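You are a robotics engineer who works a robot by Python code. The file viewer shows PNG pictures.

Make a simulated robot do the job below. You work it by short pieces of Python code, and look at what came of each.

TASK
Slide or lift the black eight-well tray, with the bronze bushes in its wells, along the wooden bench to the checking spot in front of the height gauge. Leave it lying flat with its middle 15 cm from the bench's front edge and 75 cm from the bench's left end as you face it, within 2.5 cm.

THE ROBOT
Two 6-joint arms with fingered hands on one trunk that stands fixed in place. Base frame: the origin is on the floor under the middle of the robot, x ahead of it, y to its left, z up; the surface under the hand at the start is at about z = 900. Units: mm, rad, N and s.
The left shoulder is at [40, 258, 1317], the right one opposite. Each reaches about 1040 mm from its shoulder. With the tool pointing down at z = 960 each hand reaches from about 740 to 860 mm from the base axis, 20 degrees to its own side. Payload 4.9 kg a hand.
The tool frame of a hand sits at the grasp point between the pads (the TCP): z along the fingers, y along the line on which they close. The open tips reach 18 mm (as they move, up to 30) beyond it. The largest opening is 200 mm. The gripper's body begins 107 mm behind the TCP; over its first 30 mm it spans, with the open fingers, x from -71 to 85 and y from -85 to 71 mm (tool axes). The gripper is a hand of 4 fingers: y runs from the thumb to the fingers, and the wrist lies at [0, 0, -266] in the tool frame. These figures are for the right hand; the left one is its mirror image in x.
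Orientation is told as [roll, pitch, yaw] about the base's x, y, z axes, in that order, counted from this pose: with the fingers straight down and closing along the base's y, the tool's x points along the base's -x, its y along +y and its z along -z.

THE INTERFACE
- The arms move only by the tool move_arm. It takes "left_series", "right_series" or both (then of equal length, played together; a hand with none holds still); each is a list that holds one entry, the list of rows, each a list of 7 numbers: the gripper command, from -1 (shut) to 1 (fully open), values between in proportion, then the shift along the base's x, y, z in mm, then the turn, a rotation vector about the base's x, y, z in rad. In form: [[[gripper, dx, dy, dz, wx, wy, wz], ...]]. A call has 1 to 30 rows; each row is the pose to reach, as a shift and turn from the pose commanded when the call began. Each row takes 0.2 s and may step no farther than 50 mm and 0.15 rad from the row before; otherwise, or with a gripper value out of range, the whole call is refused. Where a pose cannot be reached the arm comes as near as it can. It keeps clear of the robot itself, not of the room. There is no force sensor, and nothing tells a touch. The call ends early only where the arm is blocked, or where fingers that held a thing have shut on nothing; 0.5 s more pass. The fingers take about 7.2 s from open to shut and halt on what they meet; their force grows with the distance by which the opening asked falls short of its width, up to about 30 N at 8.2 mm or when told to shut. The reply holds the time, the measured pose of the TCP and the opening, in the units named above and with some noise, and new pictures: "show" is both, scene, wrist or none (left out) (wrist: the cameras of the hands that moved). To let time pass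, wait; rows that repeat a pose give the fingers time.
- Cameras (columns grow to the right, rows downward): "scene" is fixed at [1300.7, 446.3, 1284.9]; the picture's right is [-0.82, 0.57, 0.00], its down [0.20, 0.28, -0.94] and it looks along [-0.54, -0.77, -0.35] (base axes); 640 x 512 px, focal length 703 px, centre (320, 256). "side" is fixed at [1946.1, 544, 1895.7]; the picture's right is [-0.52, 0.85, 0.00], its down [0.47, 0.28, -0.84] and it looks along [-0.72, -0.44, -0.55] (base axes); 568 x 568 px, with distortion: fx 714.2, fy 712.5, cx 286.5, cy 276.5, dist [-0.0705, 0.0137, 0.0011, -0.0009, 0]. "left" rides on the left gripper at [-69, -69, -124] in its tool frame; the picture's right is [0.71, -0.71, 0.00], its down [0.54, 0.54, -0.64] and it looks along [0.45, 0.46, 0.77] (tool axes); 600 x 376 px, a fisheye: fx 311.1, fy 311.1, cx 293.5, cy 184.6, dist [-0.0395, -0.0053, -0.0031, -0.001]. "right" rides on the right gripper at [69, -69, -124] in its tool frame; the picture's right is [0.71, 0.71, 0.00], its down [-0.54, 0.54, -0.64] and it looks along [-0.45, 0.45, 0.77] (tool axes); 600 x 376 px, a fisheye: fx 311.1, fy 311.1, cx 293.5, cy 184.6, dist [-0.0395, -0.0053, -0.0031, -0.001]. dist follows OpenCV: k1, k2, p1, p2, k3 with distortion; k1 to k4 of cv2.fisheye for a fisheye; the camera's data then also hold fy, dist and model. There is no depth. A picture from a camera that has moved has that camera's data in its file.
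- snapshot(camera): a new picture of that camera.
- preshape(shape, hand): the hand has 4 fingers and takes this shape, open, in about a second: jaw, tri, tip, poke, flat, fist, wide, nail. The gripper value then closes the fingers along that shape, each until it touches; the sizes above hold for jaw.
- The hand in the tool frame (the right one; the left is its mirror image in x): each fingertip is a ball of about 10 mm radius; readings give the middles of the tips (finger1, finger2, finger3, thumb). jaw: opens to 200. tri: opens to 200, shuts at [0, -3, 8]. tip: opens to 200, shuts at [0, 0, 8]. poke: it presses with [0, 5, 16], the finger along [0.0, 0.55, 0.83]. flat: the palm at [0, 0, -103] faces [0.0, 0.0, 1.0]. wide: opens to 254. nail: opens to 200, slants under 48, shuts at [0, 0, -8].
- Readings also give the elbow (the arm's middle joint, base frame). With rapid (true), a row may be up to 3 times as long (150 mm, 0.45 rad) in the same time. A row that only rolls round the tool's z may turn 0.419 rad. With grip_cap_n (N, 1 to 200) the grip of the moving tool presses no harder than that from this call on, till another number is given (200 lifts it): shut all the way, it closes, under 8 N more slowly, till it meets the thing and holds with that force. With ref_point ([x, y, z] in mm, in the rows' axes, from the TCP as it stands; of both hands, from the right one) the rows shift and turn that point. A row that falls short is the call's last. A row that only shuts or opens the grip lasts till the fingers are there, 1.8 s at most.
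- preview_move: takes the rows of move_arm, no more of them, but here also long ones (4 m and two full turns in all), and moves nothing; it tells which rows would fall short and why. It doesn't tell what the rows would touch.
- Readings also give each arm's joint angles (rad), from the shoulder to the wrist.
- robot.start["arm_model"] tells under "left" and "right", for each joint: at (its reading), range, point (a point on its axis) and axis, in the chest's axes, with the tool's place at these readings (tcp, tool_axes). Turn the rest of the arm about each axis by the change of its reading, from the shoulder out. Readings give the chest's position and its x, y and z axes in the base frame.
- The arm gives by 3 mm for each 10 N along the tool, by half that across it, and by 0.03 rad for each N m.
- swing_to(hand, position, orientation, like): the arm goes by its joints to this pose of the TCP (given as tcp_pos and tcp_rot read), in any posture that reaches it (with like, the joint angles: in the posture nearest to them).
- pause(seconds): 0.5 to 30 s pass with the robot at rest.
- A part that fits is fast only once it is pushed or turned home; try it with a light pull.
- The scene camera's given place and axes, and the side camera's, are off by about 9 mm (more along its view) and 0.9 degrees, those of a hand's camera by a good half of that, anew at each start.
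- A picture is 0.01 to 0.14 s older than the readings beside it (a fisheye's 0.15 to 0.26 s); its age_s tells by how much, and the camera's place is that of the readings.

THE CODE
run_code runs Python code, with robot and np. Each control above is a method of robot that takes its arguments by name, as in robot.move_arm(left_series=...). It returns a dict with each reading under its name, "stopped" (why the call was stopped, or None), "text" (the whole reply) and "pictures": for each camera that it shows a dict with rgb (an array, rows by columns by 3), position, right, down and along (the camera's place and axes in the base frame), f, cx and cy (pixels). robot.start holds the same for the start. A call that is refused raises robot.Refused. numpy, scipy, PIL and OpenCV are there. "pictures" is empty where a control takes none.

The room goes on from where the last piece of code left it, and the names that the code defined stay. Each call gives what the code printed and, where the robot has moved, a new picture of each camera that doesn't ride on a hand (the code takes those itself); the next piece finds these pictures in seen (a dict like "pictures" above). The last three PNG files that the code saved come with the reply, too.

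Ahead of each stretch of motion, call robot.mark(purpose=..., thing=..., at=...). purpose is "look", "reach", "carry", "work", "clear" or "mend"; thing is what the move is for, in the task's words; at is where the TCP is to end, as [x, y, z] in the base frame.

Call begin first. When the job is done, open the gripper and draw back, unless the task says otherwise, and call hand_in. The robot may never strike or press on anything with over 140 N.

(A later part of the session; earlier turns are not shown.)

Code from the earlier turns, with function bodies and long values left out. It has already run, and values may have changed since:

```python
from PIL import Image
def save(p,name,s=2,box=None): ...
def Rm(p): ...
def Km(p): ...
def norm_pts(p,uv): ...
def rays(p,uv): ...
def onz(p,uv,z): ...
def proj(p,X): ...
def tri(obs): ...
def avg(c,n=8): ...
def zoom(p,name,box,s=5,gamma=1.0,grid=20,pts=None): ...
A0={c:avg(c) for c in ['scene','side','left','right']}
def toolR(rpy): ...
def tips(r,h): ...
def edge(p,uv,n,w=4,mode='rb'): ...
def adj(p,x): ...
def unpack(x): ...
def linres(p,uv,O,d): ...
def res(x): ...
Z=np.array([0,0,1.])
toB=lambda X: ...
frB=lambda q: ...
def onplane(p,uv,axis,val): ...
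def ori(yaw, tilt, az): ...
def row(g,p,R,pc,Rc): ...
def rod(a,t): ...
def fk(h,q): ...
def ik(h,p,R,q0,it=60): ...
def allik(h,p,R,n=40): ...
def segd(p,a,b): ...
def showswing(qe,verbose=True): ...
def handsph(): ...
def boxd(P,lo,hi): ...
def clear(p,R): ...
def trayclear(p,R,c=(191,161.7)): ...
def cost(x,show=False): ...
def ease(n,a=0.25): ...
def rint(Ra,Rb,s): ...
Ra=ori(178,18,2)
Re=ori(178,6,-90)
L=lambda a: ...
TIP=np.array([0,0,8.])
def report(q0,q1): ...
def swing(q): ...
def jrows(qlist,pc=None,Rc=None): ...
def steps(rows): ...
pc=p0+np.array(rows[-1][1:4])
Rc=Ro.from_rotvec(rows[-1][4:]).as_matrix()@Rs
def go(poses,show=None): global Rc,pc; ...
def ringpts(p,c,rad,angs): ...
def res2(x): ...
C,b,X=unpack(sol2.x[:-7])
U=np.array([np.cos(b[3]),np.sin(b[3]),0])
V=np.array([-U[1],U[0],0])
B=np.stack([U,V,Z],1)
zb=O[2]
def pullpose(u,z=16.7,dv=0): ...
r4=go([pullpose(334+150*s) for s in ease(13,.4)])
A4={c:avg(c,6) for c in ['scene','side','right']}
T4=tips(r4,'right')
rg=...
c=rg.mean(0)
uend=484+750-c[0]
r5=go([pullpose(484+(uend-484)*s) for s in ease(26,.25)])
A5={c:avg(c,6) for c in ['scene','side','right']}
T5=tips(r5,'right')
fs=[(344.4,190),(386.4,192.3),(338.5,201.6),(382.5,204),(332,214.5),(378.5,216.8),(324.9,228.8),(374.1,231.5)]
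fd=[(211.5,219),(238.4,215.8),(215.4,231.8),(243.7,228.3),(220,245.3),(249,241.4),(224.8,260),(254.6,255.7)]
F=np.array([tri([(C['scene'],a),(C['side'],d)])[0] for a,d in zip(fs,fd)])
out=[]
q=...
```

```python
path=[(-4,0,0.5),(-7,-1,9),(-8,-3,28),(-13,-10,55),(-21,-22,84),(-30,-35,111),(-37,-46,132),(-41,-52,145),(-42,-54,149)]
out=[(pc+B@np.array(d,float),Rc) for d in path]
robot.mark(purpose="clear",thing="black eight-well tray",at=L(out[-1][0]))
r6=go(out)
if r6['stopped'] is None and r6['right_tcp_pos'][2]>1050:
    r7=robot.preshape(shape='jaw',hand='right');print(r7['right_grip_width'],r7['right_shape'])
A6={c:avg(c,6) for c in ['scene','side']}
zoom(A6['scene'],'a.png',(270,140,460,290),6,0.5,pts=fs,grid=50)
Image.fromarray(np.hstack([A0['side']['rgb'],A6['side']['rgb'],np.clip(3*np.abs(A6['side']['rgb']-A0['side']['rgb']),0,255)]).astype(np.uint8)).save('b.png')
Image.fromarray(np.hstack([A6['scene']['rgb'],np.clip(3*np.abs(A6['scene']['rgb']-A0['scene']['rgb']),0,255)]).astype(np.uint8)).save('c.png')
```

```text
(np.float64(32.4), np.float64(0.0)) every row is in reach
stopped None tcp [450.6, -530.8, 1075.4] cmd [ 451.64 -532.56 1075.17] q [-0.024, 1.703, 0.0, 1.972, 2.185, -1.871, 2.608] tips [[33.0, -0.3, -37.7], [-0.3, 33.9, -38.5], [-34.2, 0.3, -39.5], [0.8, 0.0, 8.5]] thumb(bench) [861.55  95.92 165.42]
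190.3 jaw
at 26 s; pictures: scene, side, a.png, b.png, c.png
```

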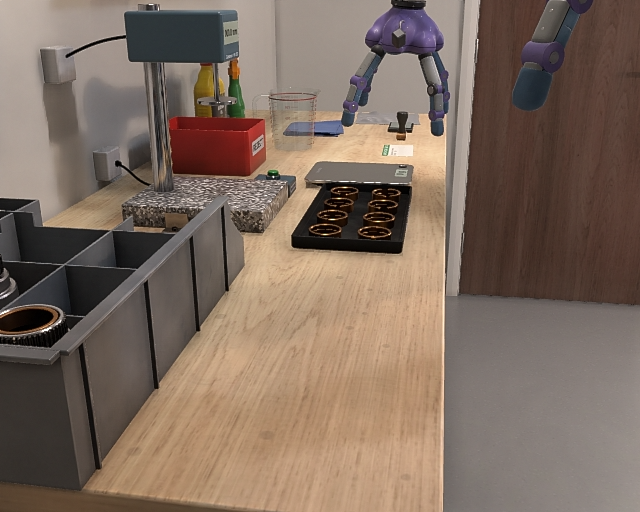

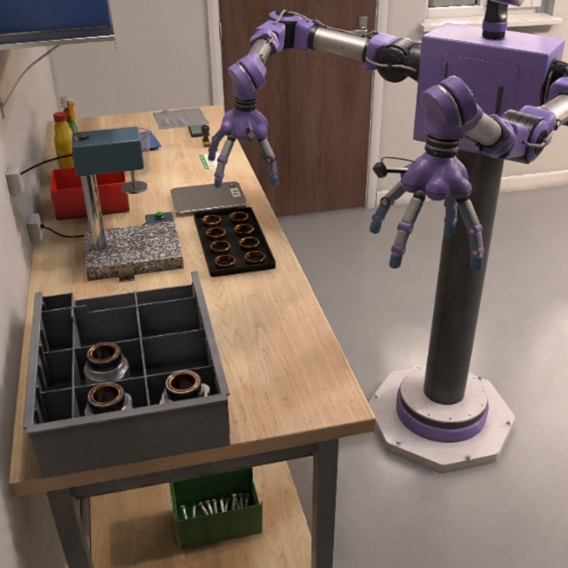

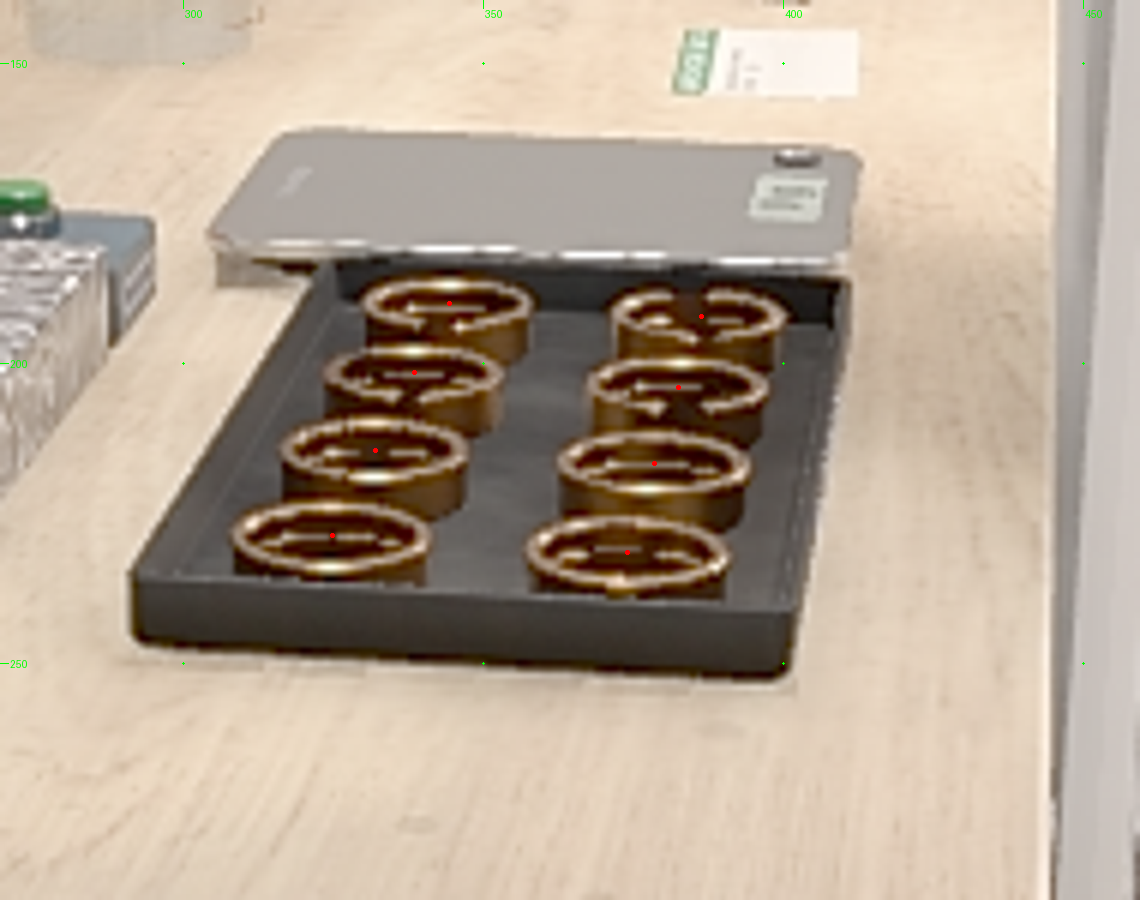

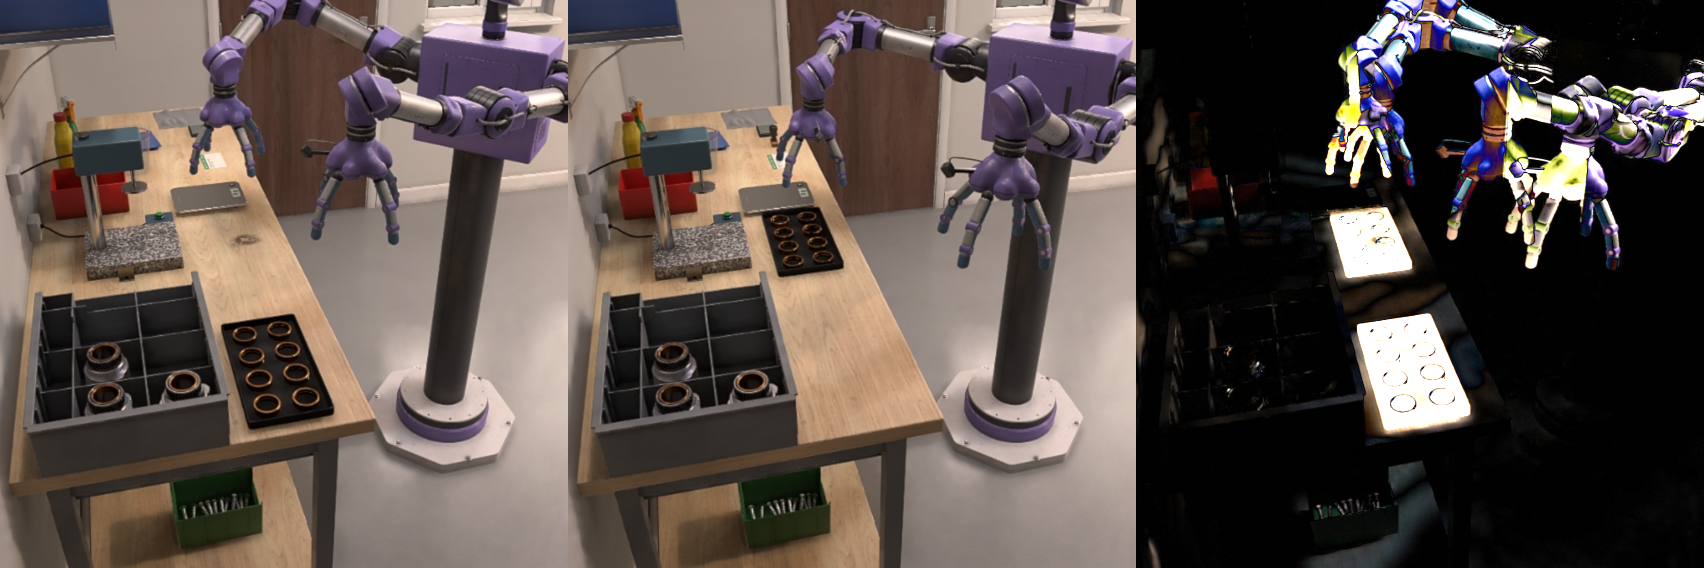

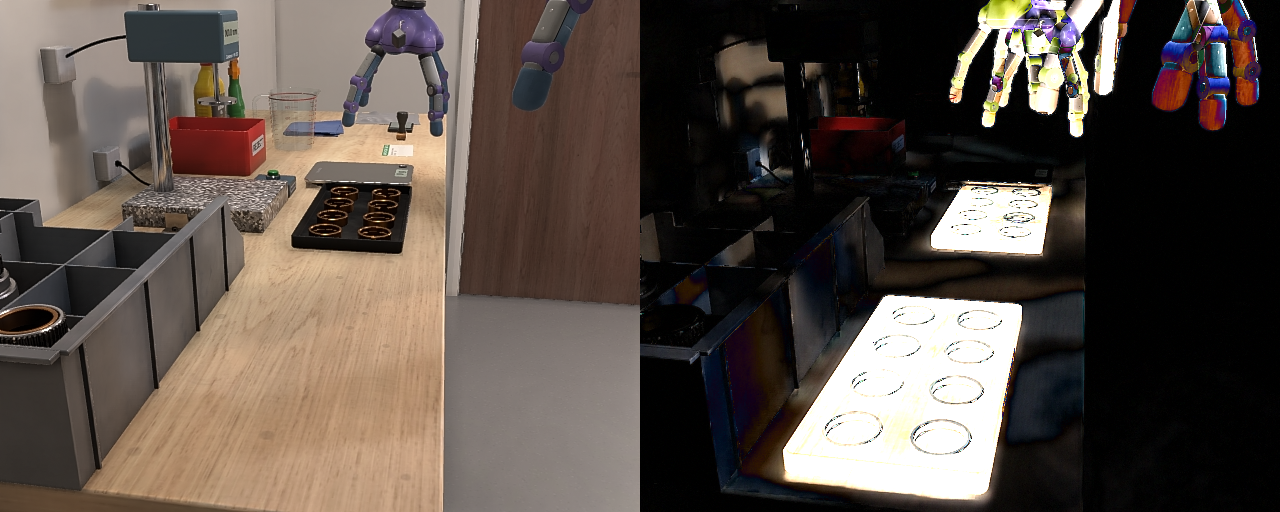

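Request:
hand_in()

```text
Handed in.
```

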